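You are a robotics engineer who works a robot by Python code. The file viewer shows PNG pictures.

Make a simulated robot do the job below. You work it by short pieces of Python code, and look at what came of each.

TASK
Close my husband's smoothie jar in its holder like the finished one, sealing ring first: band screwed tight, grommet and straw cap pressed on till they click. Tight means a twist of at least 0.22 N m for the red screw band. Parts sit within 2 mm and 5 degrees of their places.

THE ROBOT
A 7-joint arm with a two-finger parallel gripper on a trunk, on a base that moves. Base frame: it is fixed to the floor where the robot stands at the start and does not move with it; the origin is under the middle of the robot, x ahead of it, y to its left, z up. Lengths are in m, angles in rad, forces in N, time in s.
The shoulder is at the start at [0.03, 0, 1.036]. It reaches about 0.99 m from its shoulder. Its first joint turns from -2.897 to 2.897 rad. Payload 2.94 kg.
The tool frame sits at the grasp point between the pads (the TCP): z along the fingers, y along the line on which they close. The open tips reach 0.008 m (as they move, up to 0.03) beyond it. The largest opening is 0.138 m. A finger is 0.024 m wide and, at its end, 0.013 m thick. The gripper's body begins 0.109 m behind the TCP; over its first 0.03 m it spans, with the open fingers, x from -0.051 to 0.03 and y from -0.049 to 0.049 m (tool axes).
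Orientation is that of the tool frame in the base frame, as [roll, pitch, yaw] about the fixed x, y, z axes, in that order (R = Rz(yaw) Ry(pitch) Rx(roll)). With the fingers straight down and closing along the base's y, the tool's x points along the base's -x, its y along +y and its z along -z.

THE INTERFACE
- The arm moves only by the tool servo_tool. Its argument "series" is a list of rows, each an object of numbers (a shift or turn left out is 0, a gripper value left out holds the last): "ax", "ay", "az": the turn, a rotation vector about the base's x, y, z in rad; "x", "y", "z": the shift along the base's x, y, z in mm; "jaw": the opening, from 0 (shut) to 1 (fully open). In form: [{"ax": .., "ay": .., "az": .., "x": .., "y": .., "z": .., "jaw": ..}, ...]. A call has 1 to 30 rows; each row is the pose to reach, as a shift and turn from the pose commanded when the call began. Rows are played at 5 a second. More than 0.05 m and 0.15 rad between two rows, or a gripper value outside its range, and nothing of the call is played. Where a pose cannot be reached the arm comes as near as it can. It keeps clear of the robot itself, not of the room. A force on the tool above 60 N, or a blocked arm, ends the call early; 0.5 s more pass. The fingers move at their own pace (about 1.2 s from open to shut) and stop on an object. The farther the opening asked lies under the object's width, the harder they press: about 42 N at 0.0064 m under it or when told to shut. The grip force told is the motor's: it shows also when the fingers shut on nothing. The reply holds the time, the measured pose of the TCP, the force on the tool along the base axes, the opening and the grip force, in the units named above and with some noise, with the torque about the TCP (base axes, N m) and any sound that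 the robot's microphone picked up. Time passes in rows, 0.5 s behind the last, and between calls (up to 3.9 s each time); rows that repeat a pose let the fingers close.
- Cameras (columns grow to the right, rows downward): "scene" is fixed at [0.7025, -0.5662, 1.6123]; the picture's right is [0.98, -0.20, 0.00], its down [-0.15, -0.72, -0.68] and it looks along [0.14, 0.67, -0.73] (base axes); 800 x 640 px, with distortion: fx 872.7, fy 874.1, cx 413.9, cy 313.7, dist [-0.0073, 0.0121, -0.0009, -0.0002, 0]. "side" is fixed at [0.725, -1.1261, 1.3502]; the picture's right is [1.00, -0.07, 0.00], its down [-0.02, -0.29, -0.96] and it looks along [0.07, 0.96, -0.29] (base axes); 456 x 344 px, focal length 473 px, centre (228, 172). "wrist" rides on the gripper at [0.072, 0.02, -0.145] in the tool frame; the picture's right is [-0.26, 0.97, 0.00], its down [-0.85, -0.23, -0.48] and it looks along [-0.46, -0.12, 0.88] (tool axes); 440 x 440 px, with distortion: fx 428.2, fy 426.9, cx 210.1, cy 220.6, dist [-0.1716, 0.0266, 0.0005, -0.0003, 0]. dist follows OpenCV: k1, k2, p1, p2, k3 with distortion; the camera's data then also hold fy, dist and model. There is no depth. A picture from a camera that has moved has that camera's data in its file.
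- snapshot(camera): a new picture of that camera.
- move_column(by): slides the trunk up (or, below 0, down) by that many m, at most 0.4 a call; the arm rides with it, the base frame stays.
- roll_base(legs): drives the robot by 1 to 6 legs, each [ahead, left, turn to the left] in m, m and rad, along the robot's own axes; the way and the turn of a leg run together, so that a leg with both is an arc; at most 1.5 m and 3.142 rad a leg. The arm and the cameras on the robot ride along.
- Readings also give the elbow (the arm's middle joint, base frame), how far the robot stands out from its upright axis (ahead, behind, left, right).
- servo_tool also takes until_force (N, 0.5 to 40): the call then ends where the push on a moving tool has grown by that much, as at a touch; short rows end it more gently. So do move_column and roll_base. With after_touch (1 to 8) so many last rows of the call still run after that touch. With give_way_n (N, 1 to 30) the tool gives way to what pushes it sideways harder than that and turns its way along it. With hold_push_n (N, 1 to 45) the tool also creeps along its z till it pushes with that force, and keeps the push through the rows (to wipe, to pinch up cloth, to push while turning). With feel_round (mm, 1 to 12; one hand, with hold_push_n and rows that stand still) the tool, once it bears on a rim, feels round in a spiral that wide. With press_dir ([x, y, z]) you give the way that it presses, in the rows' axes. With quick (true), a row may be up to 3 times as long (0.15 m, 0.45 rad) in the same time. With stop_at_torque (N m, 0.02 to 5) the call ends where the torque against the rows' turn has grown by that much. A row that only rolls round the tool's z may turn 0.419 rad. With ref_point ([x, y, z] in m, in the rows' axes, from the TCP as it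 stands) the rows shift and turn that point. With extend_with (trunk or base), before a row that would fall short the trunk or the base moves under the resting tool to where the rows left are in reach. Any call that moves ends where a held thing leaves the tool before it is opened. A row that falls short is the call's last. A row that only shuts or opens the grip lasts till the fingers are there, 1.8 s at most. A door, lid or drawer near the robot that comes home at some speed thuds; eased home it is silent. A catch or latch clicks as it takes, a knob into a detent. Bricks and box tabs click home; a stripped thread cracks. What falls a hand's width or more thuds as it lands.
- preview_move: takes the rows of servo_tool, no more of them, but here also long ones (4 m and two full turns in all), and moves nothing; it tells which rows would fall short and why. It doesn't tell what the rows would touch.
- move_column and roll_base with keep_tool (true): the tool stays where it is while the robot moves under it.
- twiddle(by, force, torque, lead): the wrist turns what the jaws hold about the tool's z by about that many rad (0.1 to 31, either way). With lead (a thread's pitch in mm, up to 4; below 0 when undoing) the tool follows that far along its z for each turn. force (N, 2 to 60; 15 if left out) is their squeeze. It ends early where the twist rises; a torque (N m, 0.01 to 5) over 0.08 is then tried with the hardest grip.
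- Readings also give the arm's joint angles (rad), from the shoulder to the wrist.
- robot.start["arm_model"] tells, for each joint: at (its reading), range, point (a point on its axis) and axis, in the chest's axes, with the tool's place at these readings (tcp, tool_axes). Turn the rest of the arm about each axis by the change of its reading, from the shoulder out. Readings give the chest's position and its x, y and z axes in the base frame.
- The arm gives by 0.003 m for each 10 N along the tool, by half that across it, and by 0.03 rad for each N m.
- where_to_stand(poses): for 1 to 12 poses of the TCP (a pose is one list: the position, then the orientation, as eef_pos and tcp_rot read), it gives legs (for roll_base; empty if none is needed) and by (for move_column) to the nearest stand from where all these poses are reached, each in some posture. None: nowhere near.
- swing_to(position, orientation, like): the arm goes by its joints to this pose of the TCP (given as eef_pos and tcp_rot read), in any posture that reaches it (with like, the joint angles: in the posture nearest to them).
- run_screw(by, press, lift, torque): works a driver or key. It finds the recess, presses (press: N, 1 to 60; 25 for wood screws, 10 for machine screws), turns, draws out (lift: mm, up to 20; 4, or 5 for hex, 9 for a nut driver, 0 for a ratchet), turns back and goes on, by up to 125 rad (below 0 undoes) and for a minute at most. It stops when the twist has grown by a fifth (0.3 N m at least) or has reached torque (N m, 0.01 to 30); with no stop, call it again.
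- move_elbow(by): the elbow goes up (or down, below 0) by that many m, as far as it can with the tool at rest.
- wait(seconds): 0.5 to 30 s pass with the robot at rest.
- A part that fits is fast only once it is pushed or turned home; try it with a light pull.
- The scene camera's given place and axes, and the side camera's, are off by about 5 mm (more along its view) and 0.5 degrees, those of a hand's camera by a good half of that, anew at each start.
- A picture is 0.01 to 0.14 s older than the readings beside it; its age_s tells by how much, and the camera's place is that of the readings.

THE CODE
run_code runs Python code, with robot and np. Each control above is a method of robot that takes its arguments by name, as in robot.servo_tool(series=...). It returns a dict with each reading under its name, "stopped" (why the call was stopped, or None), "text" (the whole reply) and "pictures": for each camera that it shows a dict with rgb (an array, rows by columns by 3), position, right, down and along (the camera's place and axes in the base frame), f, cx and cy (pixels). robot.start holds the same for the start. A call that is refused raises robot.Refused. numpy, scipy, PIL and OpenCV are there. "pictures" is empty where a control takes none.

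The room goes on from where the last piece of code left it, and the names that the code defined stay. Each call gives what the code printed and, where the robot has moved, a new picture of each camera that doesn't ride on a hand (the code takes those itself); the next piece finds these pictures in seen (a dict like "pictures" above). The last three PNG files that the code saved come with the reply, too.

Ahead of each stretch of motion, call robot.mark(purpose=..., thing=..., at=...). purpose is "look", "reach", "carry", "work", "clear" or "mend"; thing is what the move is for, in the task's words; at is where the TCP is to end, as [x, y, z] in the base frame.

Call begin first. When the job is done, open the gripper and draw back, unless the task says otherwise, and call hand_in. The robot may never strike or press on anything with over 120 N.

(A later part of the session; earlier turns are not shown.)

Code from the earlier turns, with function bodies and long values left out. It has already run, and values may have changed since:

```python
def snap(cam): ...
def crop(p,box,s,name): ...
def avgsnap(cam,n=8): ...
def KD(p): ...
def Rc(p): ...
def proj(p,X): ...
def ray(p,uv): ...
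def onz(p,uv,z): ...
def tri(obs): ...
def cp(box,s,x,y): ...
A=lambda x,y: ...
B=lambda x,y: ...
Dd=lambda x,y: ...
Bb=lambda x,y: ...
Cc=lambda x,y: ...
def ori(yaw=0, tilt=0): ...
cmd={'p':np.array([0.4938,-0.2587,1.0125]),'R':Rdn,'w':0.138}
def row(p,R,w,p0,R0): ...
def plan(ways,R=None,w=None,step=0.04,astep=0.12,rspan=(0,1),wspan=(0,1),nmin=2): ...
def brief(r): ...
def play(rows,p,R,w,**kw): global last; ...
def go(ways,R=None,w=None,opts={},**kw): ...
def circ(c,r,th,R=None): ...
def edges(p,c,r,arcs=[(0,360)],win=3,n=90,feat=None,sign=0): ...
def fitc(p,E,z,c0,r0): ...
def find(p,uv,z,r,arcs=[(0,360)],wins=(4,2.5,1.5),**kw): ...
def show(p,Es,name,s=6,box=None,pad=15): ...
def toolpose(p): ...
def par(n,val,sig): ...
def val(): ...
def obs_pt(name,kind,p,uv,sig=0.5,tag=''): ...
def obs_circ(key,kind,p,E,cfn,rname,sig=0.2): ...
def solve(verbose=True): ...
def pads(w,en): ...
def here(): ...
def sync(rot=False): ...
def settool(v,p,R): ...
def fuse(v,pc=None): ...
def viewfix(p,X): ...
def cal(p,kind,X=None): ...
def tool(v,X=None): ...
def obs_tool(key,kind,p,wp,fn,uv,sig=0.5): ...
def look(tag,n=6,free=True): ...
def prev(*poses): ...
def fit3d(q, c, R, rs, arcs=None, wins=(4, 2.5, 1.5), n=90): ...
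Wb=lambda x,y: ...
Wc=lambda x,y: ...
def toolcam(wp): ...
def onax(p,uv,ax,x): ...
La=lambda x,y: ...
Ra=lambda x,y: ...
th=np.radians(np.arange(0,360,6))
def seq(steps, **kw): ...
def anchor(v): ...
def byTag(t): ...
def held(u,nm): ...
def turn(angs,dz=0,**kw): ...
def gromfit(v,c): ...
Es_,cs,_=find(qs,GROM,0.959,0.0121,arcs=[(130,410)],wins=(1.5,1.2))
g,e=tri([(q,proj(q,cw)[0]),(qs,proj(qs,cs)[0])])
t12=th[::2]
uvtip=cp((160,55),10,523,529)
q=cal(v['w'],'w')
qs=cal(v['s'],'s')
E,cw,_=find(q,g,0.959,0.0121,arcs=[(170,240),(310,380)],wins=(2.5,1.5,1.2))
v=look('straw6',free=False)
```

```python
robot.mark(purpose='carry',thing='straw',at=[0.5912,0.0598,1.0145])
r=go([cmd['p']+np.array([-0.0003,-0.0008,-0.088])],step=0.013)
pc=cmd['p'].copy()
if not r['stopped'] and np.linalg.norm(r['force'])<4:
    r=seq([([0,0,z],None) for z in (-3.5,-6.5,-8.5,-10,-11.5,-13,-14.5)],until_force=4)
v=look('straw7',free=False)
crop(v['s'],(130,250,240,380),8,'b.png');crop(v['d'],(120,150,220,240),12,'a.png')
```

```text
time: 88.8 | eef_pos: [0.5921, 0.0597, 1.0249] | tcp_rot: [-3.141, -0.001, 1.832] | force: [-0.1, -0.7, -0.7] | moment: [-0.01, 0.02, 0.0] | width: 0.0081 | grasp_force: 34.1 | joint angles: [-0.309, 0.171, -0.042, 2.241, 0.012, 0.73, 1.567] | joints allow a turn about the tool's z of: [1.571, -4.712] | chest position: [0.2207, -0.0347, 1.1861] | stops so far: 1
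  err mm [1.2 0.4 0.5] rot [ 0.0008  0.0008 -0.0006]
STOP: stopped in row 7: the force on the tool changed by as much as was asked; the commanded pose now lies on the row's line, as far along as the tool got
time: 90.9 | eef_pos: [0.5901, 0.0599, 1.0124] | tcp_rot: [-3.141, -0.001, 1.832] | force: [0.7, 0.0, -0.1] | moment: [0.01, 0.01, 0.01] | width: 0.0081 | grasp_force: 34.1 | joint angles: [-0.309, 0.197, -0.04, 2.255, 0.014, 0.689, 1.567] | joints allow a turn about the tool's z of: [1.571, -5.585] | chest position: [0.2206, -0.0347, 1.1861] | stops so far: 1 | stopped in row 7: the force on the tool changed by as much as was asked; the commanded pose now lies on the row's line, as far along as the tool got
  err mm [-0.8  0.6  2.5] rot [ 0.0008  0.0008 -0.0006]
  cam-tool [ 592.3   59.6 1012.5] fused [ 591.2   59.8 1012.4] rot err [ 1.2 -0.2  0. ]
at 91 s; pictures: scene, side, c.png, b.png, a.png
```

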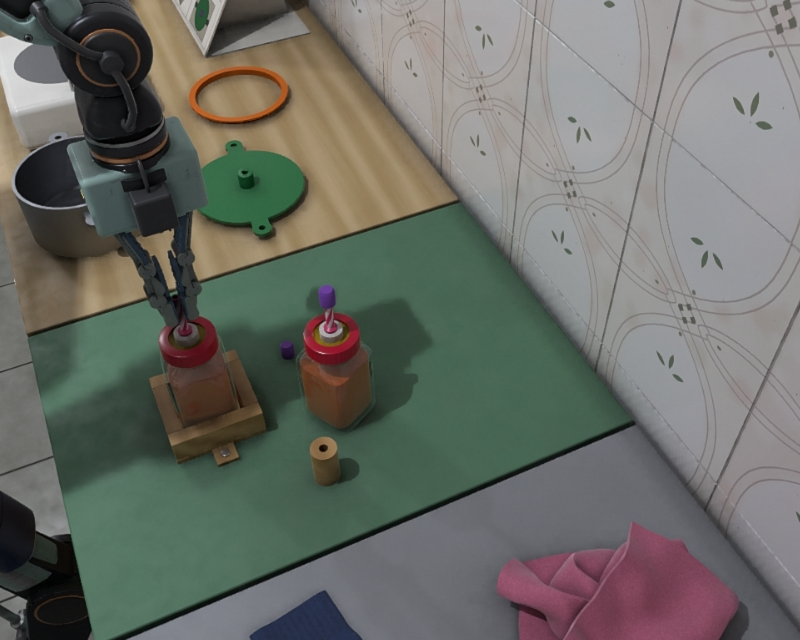

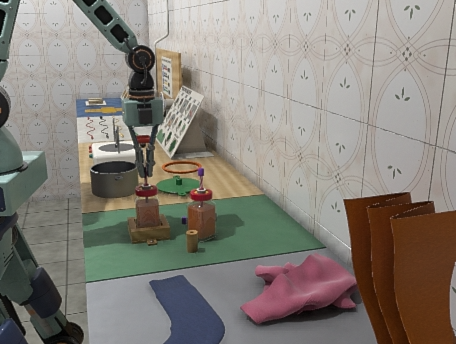

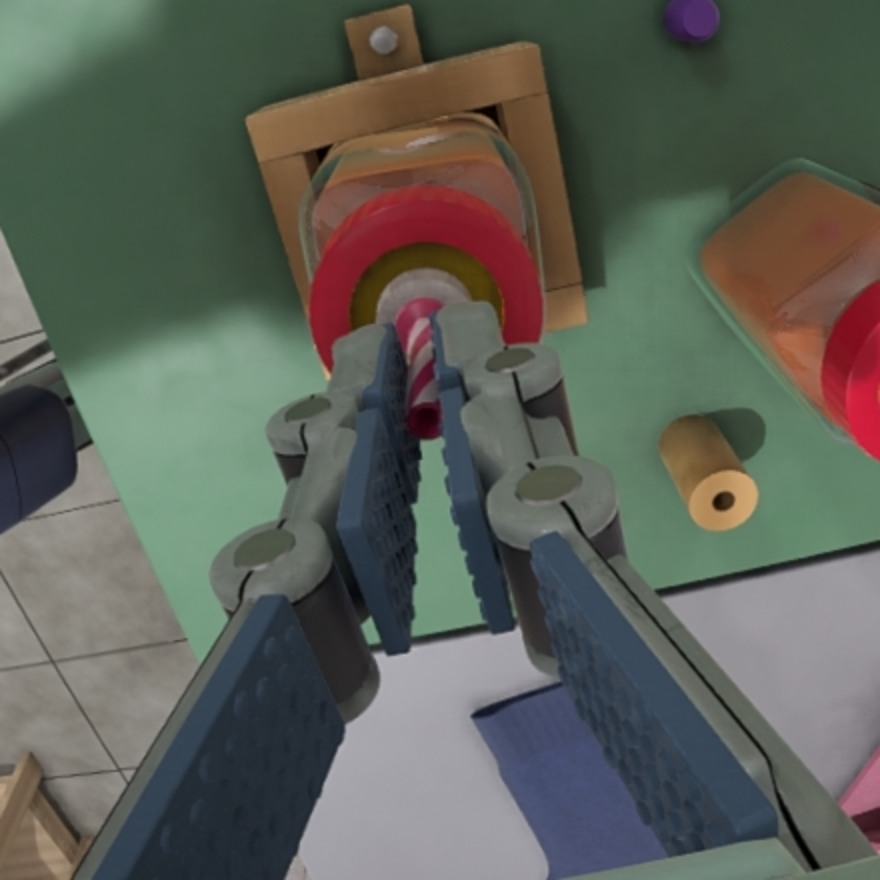

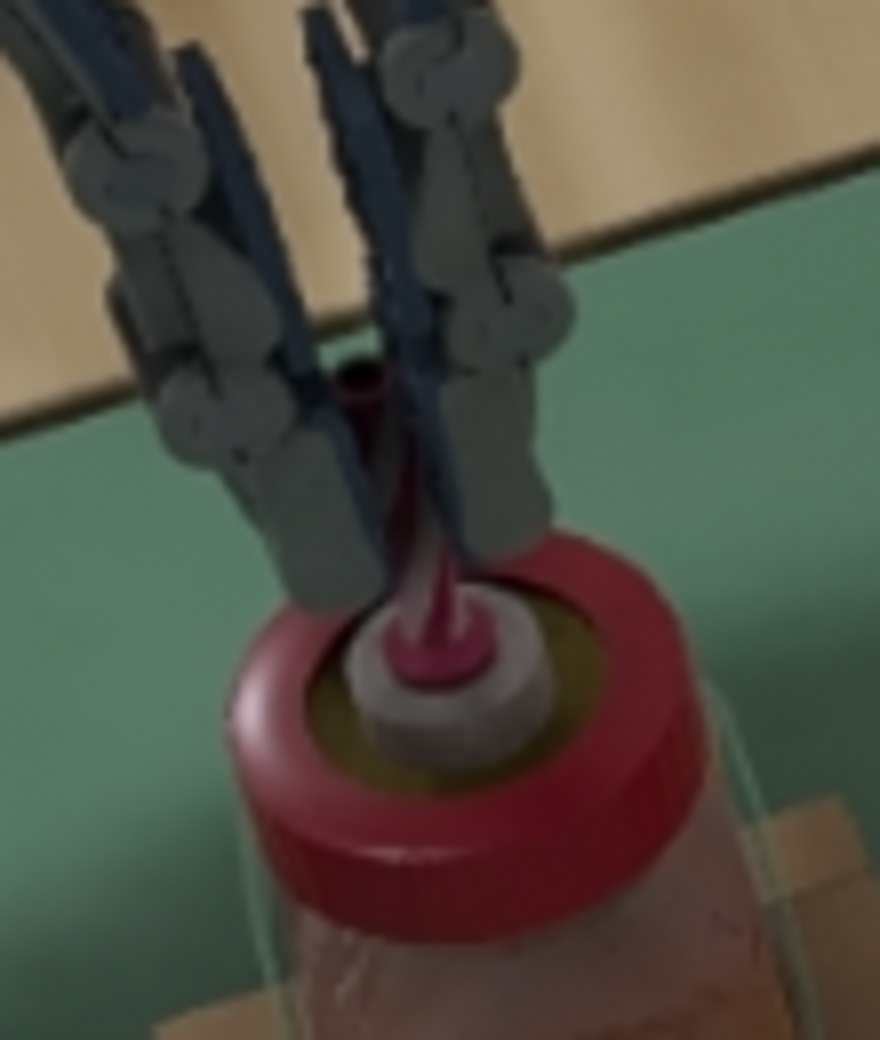

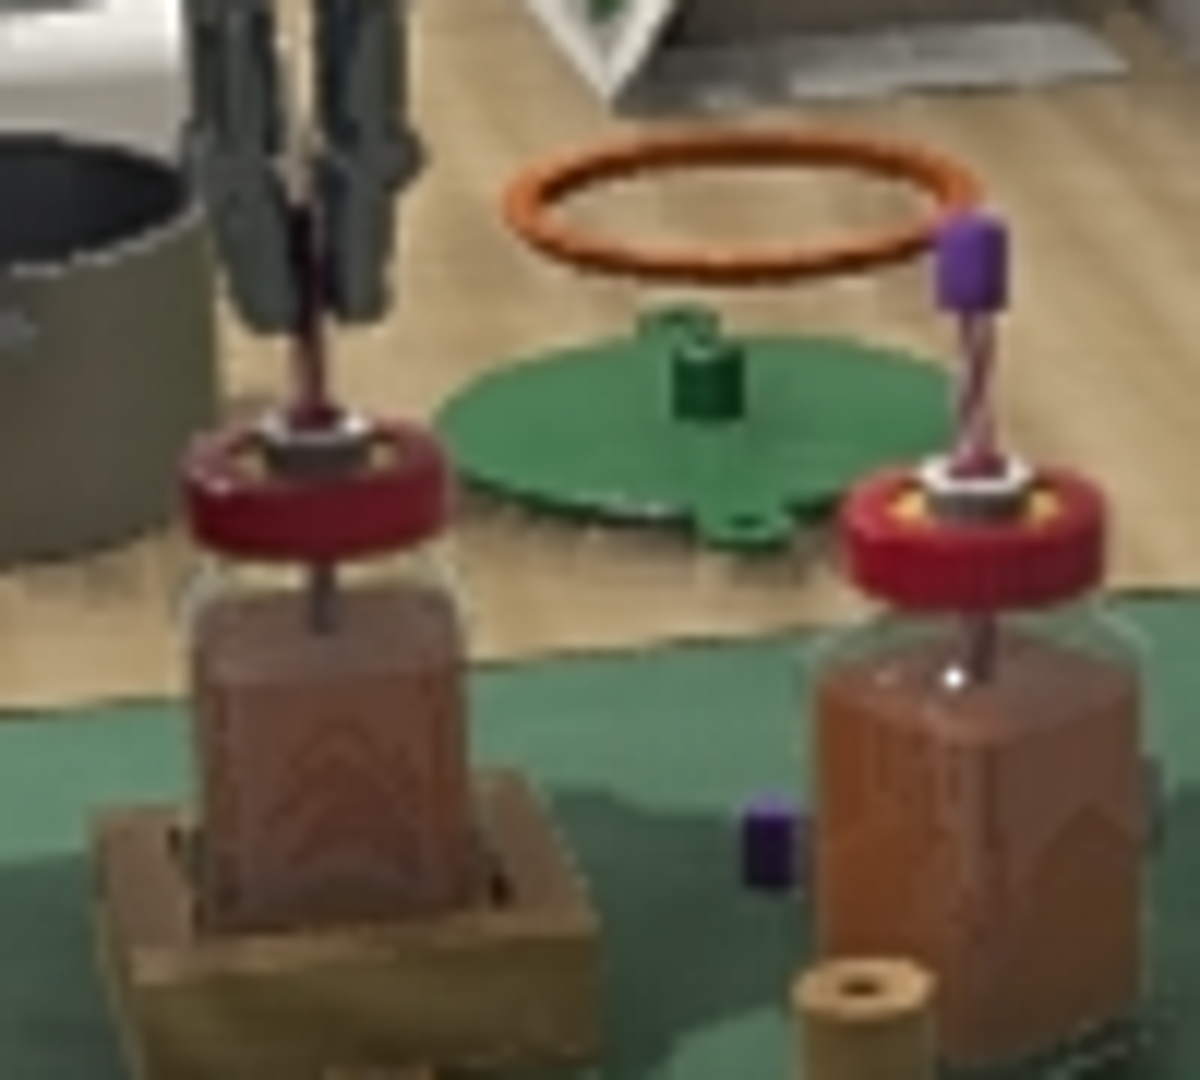

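```python
cmd['p']=np.array([pc[0]+0.0006,pc[1]+0.0005,1.0122])
robot.mark(purpose='clear',thing='straw',at=[0.59,0.066,1.024])
r=seq([([0,0,0],0.014),([0,0,2],0.022),([-1.5,6,12],0.028)])
robot.mark(purpose='reach',thing='straw cap',at=[0.6869,0.1306,0.879])
rows=plan([[0.59,0.09,1.04],[0.625,0.122,1.035],[0.675,0.131,0.985],[0.6869,0.1306,0.879]],w=0.028,step=0.035)
print(robot.preview_move(series=rows[0])['text']);r=play(*rows)
v=look('cap0',free=False)
q=cal(v['w'],'w');qs=cal(v['s'],'s');X=val()
show(q,[proj(q,circ(X['cap'],0.005,t12)),proj(q,circ(X['cap']-[0,0,0.003],0.008,t12)),proj(q,circ(X['cap']-[0,0,0.0195],0.008,t12))],'a.png',14,pad=15);crop(v['s'],(130,250,330,400),6,'b.png')
```

```text
time: 92.0 | eef_pos: [0.5899, 0.0651, 1.0239] | tcp_rot: [-3.141, 0.001, 1.834] | force: [0.0, -0.7, -0.3] | moment: [0.01, -0.03, 0.0] | width: 0.0274 | grasp_force: 0.0 | joint angles: [-0.323, 0.171, -0.037, 2.243, 0.01, 0.728, 1.587] | joints allow a turn about the tool's z of: [1.571, -5.585] | chest position: [0.2208, -0.0347, 1.1861] | stops so far: 1
  err mm [-0.1 -0.8 -0.3] rot [-0.0011  0.0003  0.0014]
every row is in reach
time: 94.5 | eef_pos: [0.688, 0.1317, 0.879] | tcp_rot: [-3.141, -0.001, 1.832] | force: [-0.6, 0.5, 1.0] | moment: [0.0, -0.01, 0.04] | width: 0.0274 | grasp_force: 0.0 | joint angles: [-0.374, 0.709, -0.014, 1.904, 0.019, 0.531, 1.655] | joints allow a turn about the tool's z of: [2.269, -5.585] | chest position: [0.2207, -0.0347, 1.1862] | stops so far: 1
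  err mm [1.1 1.1 0. ] rot [ 0.0008  0.0008 -0.0006]
  cam-tool [687.2 131.2 880.2] fused [687.6 131.4 879.6] rot err [ 1.4 -0.1 -0.9]
a.png (178, 128, 243, 202) 14
at 94 s; pictures: scene, side, c.png, a.png, b.png
```

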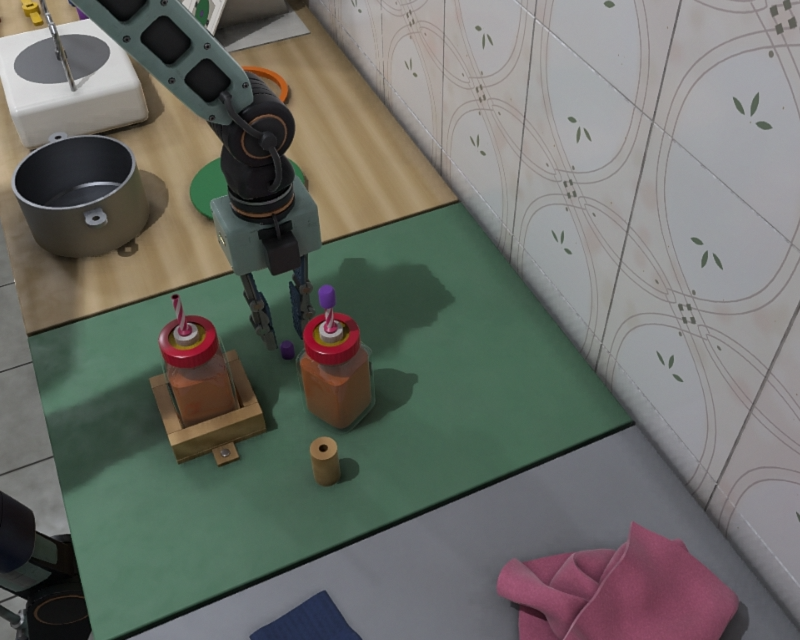

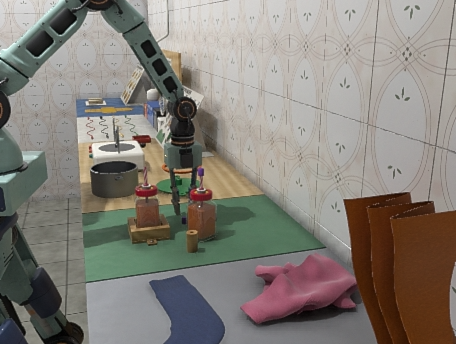

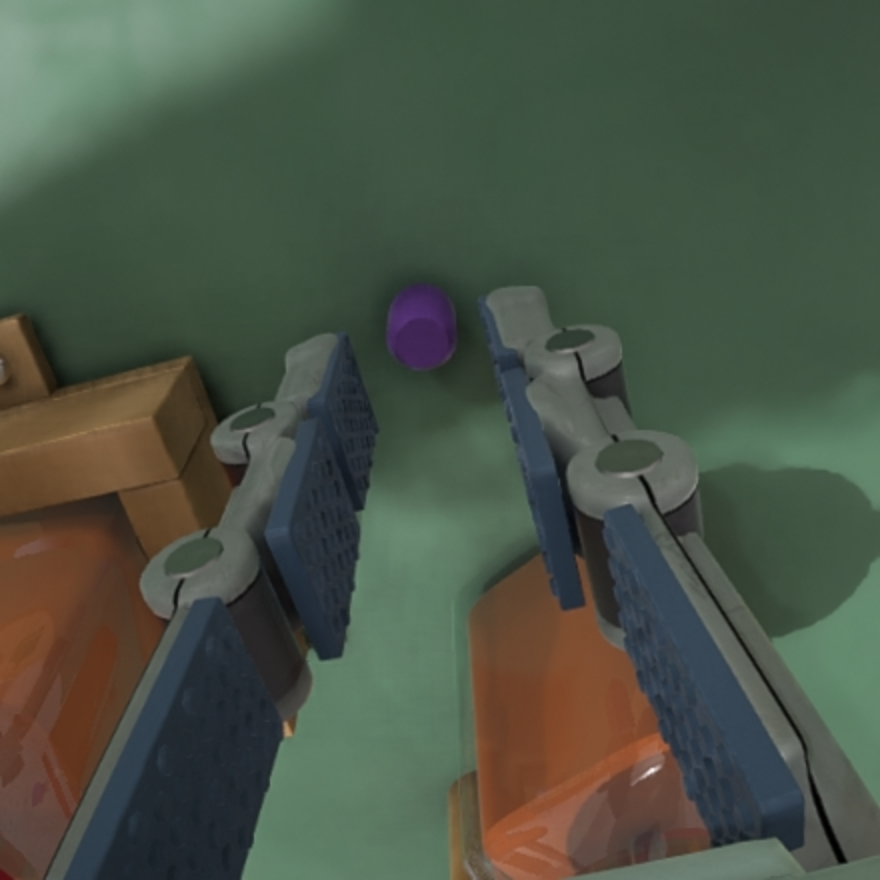

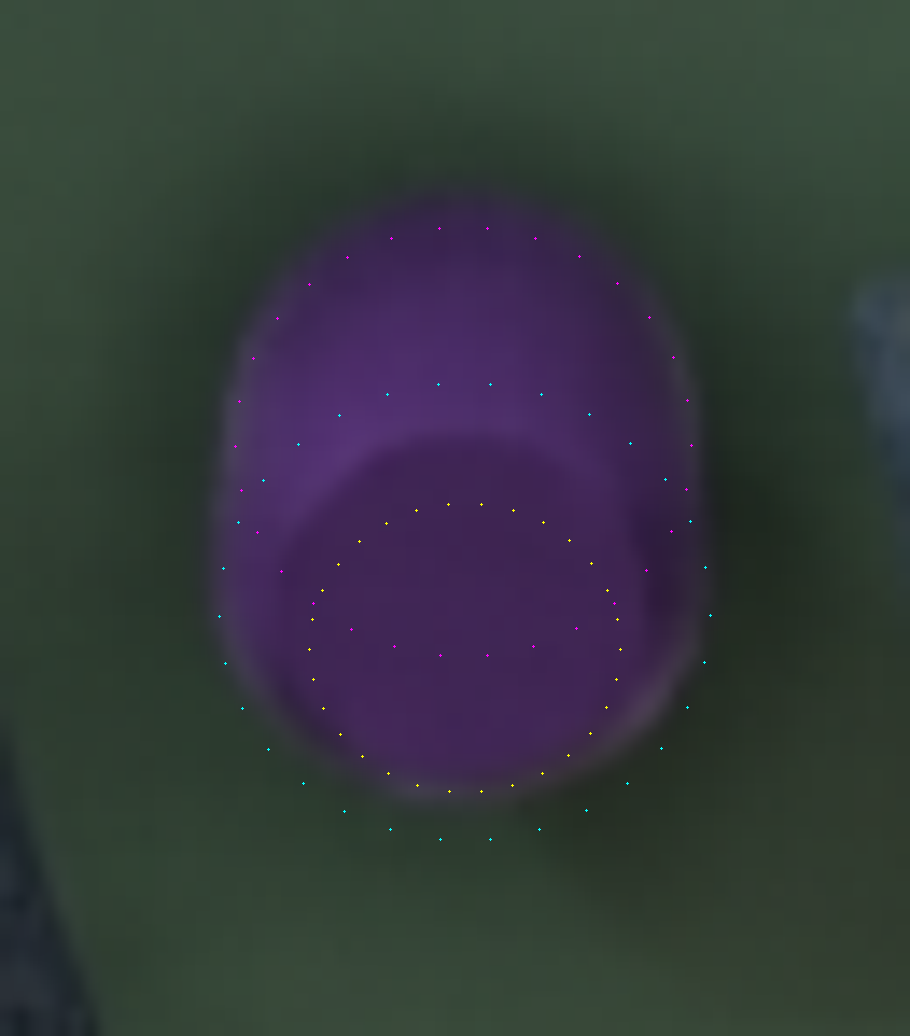

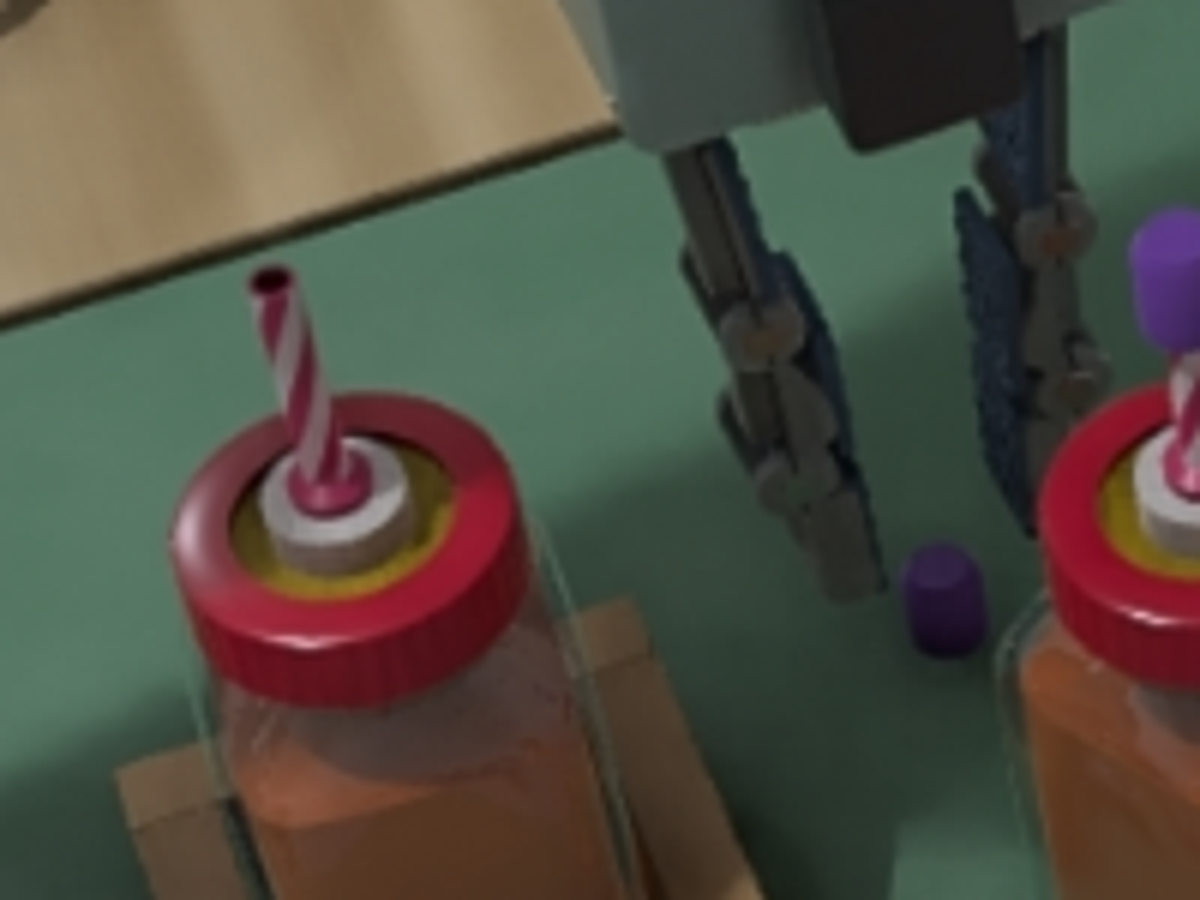

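```python
obs_pt('cap','w',v['w'],cp((178,128),14,460,607),0.4,'c0');obs_pt('h4','w',v['w'],np.array([153,417])/2-0.5,1,'c0')
solve(['cap','vtcap0'])
X=val();a,b=tool(v);d=(np.r_[X['cap'][:2],0.8535]-a)*1000;print(d)
assert np.abs(d[:2]).max()<2.5
robot.mark(purpose='reach',thing='straw cap',at=list(a+d/1000))
r=seq([(d*[0.7,0.7,0.27],0.027),(d*[1,1,0.63],0.025),(d*[1,1,0.9],0.023),(d,0.020),(d,0.0115)])
v=look('cap1',free=False)
q=cal(v['w'],'w');qs=cal(v['s'],'s');a,b=tool(v)
def capdots(p,c): return [proj(p,circ(c,0.006,t12)),proj(p,circ(c-[0,0,0.004],0.008,t12)),proj(p,circ(c-[0,0,0.0197],0.008,t12))]
show(q,capdots(q,X['cap']),'a.png',14,pad=15);show(qs,capdots(qs,X['cap']),'b.png',18,pad=15);print(b.inv().apply(X['cap']-a)*1000)
```

```text
cap [686.8 131.1 836.9] +- [0.3 0.4 1. ]
vtcap0 [ 0.2 -0.5  0.2] +- [0.3 0.4 0.6]
{'ringW0': 2.0, 'jarW': 1.9, 'jarS': 1.7, 'jaroW3': 2.1, 'lidW0': 1.8, 'holeWb2': 1.8, 'holeS': 2.2, 'bandTW': 1.8, 'gromW0': 1.9, 'bandJS': 2.8, 'bandJW': 1.6, 'grom2S': 1.9, 'capwg2': 1.6}
[ -0.92919122   0.1048928  -26.29428329]
time: 96.2 | eef_pos: [0.6865, 0.1319, 0.8541] | tcp_rot: [-3.14, 0.001, 1.834] | force: [-0.1, -0.7, -0.1] | moment: [0.03, 0.03, 0.02] | width: 0.016 | grasp_force: 26.5 | joint angles: [-0.377, 0.766, -0.016, 1.897, 0.024, 0.478, 1.653] | joints allow a turn about the tool's z of: [2.269, -5.585] | chest position: [0.2207, -0.0347, 1.1861] | stops so far: 1
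  err mm [0.5 1.2 1.4] rot [-0.0014  0.0013  0.0014]
  cam-tool [685.7 130.7 854.5] fused [686.1 131.3 854.3] rot err [-0.5  1.   0.3]
a.png (179, 144, 249, 223) 14
b.png (264, 325, 309, 375) 18
[-0.38704633  0.66879298 17.37872893]
at 96 s; pictures: scene, side, c.png, a.png, b.png
```

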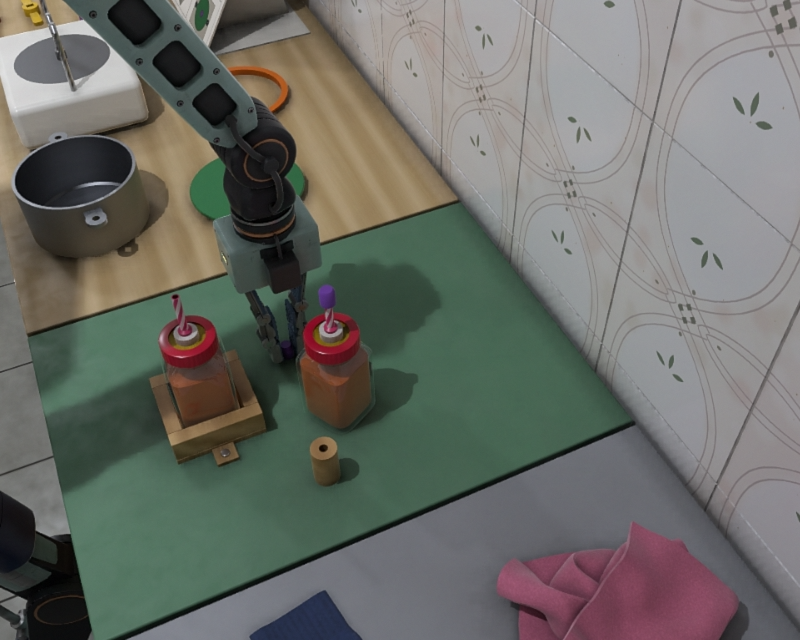

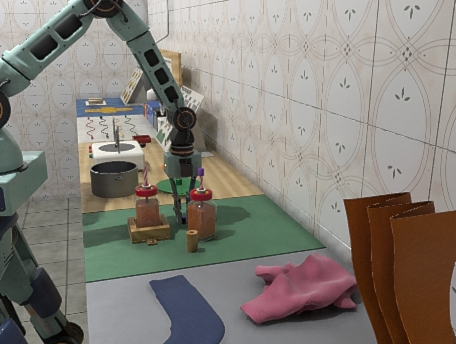

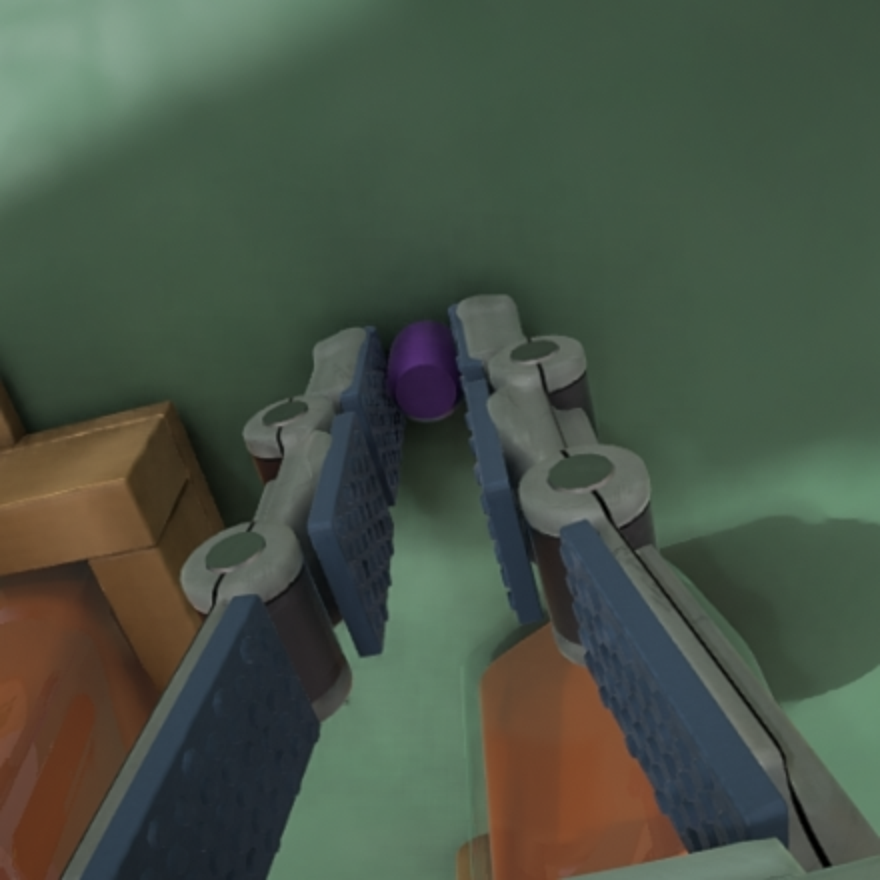

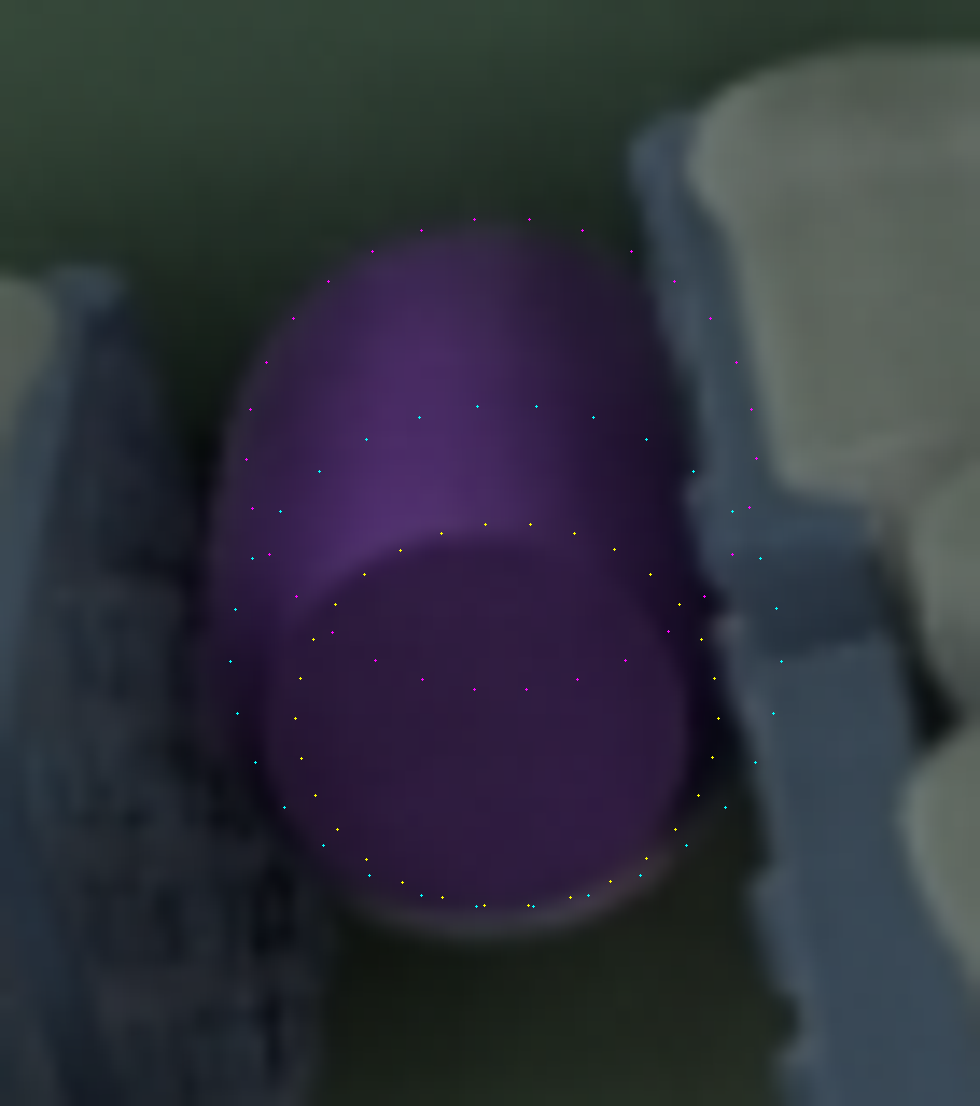

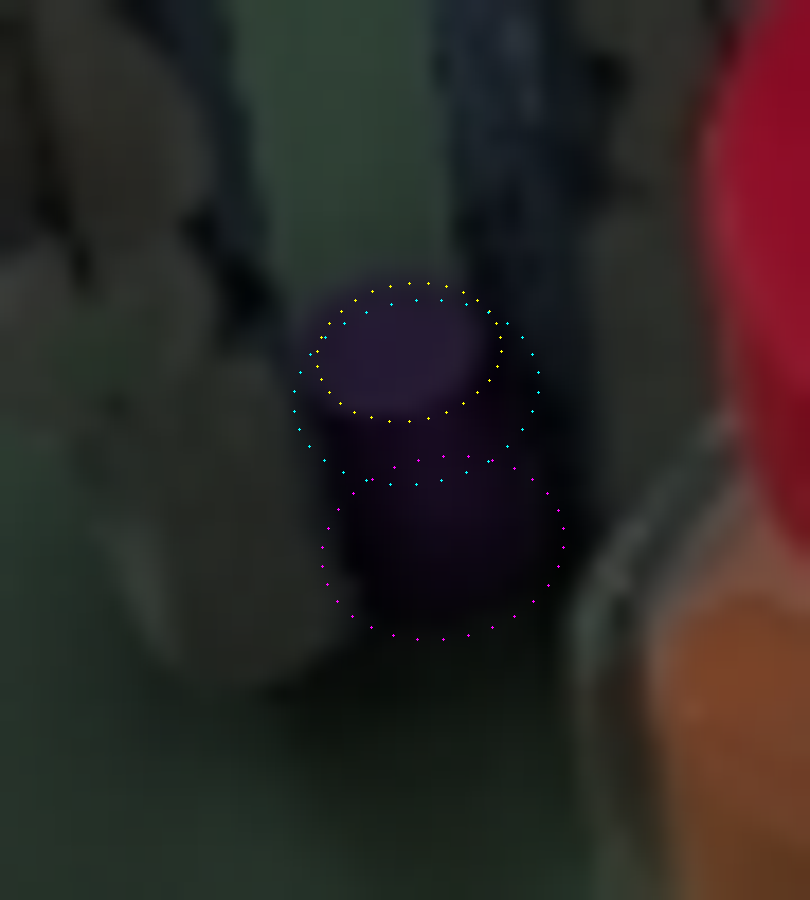

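```python
capT=np.array([-0.0006,-0.0001,0.0172])
qs0=cal(byTag('cap0')['s'],'s');st=onz(qs0,cp((130,250),6,271,280),1.0093)[0];print(st*1000)
tgt=np.array([0.5912,0.0598,1.073])
robot.mark(purpose='carry',thing='straw cap',at=list(tgt))
r=go([[0.685,0.131,0.93],[0.672,0.124,1.03],[0.625,0.087,1.096],[0.5925,0.061,1.092],tgt],step=0.033)
v=look('cap2',free=False)
q=cal(v['w'],'w');qs=cal(v['s'],'s');a,b=tool(v);c=a+b.apply(capT)
show(q,capdots(q,c)+[proj(q,circ(st,0.004,t12))],'a.png',11,pad=15);show(qs,capdots(qs,c)+[proj(qs,circ(st,0.004,t12))],'b.png',14,pad=15)
```

```text
[ 591.51711954   60.05364866 1009.3       ]
time: 99.2 | eef_pos: [0.5889, 0.0585, 1.0756] | tcp_rot: [-3.137, 0.001, 1.834] | force: [0.6, -0.8, 0.5] | moment: [0.0, 0.01, 0.02] | width: 0.016 | grasp_force: 26.3 | joint angles: [-0.311, 0.07, -0.038, 2.187, 0.003, 0.887, 1.578] | joints allow a turn about the tool's z of: [1.396, -4.538] | chest position: [0.2207, -0.0347, 1.1864] | stops so far: 1
  err mm [-2.3 -1.3  2.6] rot [-0.0022  0.0042  0.0014]
  cam-tool [ 589.9   60.4 1074.9] fused [ 589.4   59.4 1075.3] rot err [-1.2  3.6  0.3]
a.png (178, 130, 247, 224) 11
b.png (138, 241, 193, 314) 14
at 99 s; pictures: scene, side, c.png, a.png, b.png
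```

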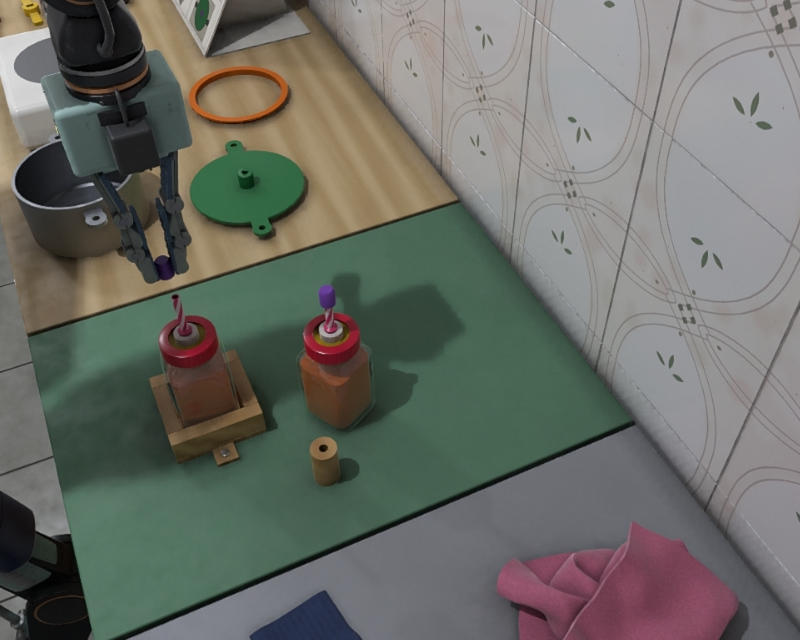

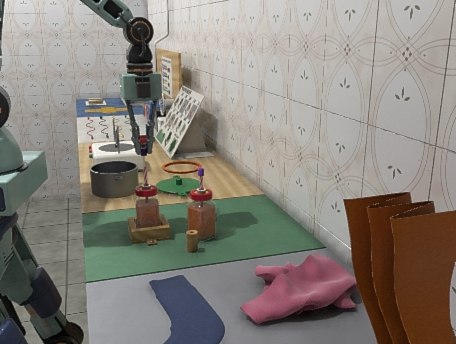

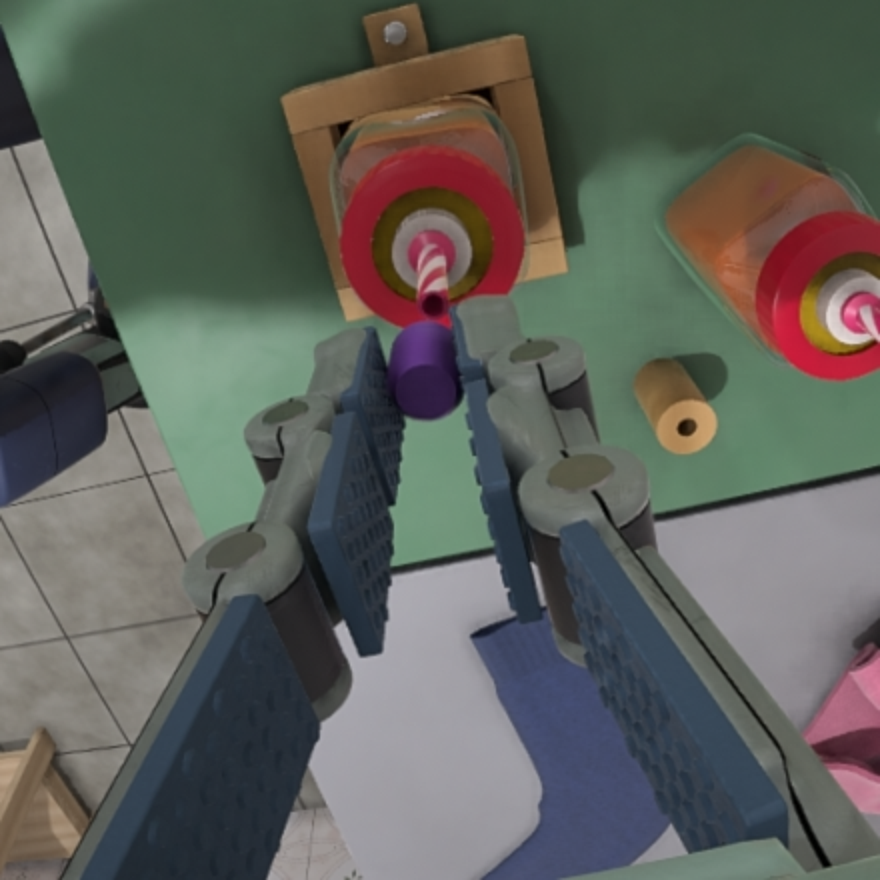

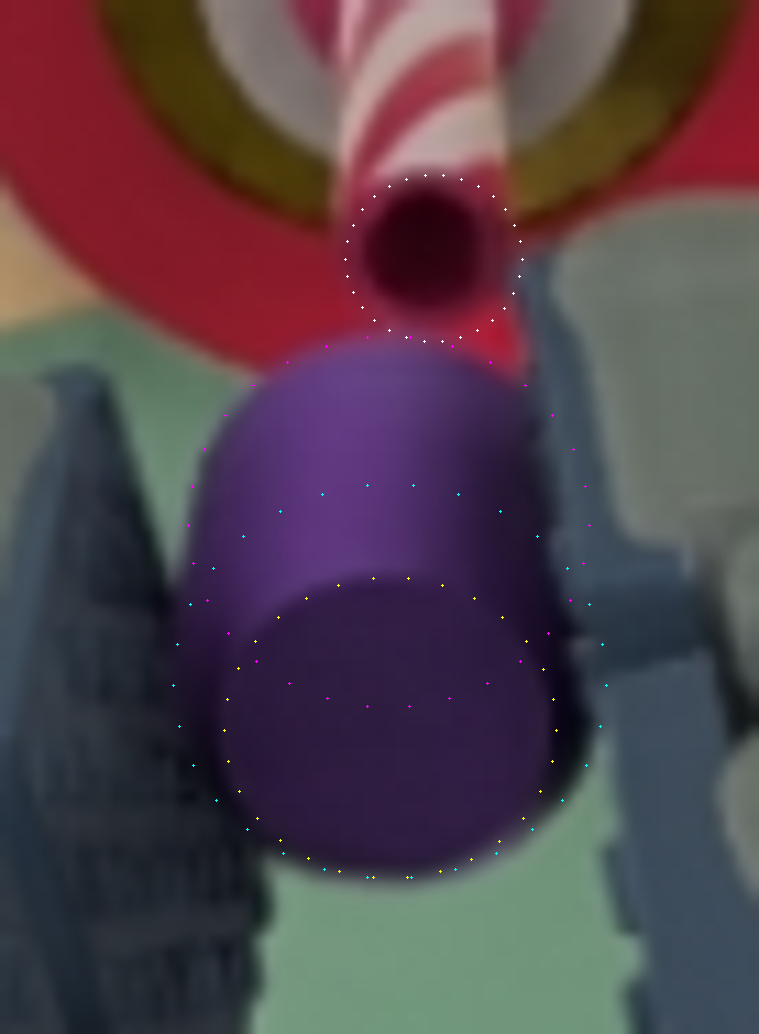

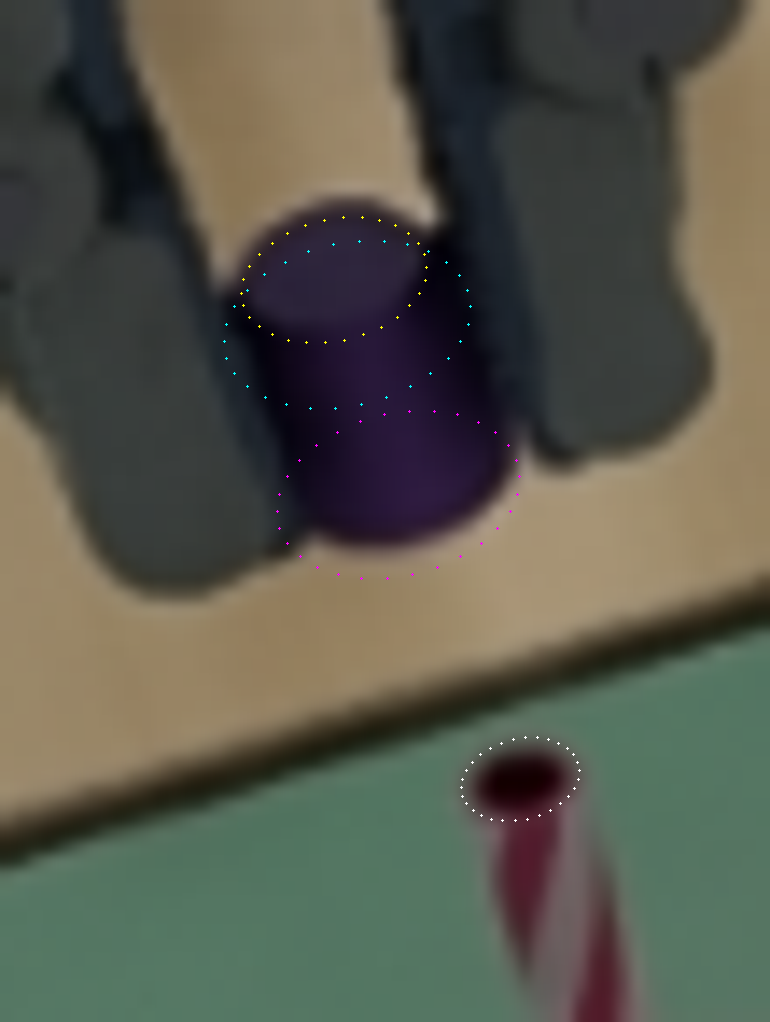

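```python
st,e=tri([(q,cp((178,130),11,423,249)),(qs,cp((138,241),14,520,779))]);print(st*1000,e)
ct,e=tri([(q,cp((178,130),11,388,723)),(qs,cp((138,241),14,330,263))]);print(ct*1000,e,(ct-st)*1000)
Eb,bj,_=find(q,[0.5917,0.0603,0.9522],0.9522,0.0189,arcs=[(0,200)],wins=(3,1.5));Eg,gj,_=find(q,[0.5915,0.06,0.959],0.959,0.0121,arcs=[(170,240),(310,380)],wins=(2.5,1.5))
off0=ct-st;ref0=bj-(a+b.apply(capT));print('ref',ref0*1000)
d=np.array([-off0[0]*1000-0.3,-off0[1]*1000-0.15,-(off0[2]*1000-18.6-3.5)]);print(d)
assert np.abs(d[:2]).max()<3
robot.mark(purpose='carry',thing='straw cap',at=list(a+d/1000))
r=seq([(d*[0.6,0.6,0.2],None),(d*[1,1,0.5],None),(d*[1,1,0.75],None),(d*[1,1,0.92],None),(d,None)])
v=look('cap3',free=False)
q=cal(v['w'],'w');qs=cal(v['s'],'s');a,b=tool(v)
Eb,bj,_=find(q,bj,0.9522,0.0189,arcs=[(0,200)],wins=(3,1.5))
off=off0+(ref0-(bj-(a+b.apply(capT))));print('cap top - straw top',off*1000)
def capdots(p,c): return [proj(p,circ(c,0.006,t12)),proj(p,circ(c-[0,0,0.0186],0.0081,t12))]
ideal=st+[0,0,off[2]]
show(qs,capdots(qs,ideal)+[proj(qs,circ(st,0.004,t12))],'b.png',16,pad=15);crop(v['d'],(125,140,170,195),18,'a.png')
```

```text
[ 591.22501682   60.44525112 1008.9366599 ] [array([ 0.4, -0.1]), array([-0.2,  0. ])]
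[ 589.30361544   59.52030116 1058.95413211] [array([ 0., -0.]), array([-0.,  0.])] [-1.92140137 -0.92494996 50.01747221]
  c [591.39  60.07 952.2 ] r 18.9 n 47 sd 0.09
  c [591.18  59.98 959.  ] r 12.13 n 36 sd 0.05
ref [   2.00018041    1.26125749 -105.85713785]
[  1.62140137   0.77494996 -27.91747221]
time: 100.4 | eef_pos: [0.5921, 0.0605, 1.0457] | tcp_rot: [-3.138, -0.001, 1.834] | force: [0.4, -0.3, 0.1] | moment: [-0.03, -0.01, 0.03] | width: 0.016 | grasp_force: 25.8 | joint angles: [-0.309, 0.129, -0.038, 2.217, 0.009, 0.798, 1.573] | joints allow a turn about the tool's z of: [1.396, -4.712] | chest position: [0.2208, -0.0347, 1.1864] | stops so far: 1
  err mm [-0.7 -0.1  0.6] rot [0.     0.0037 0.0014]
  cam-tool [ 592.5   60.3 1044.1] fused [ 592.3   60.4 1044.9] rot err [0.7 2.7 0.7]
  c [592.    60.85 952.2 ] r 18.82 n 48 sd 0.07
cap top - straw top [ 0.41016709 -0.71102278 19.65896902]
b.png (148, 262, 197, 316) 16
at 100 s; pictures: scene, side, c.png, b.png, a.png
```

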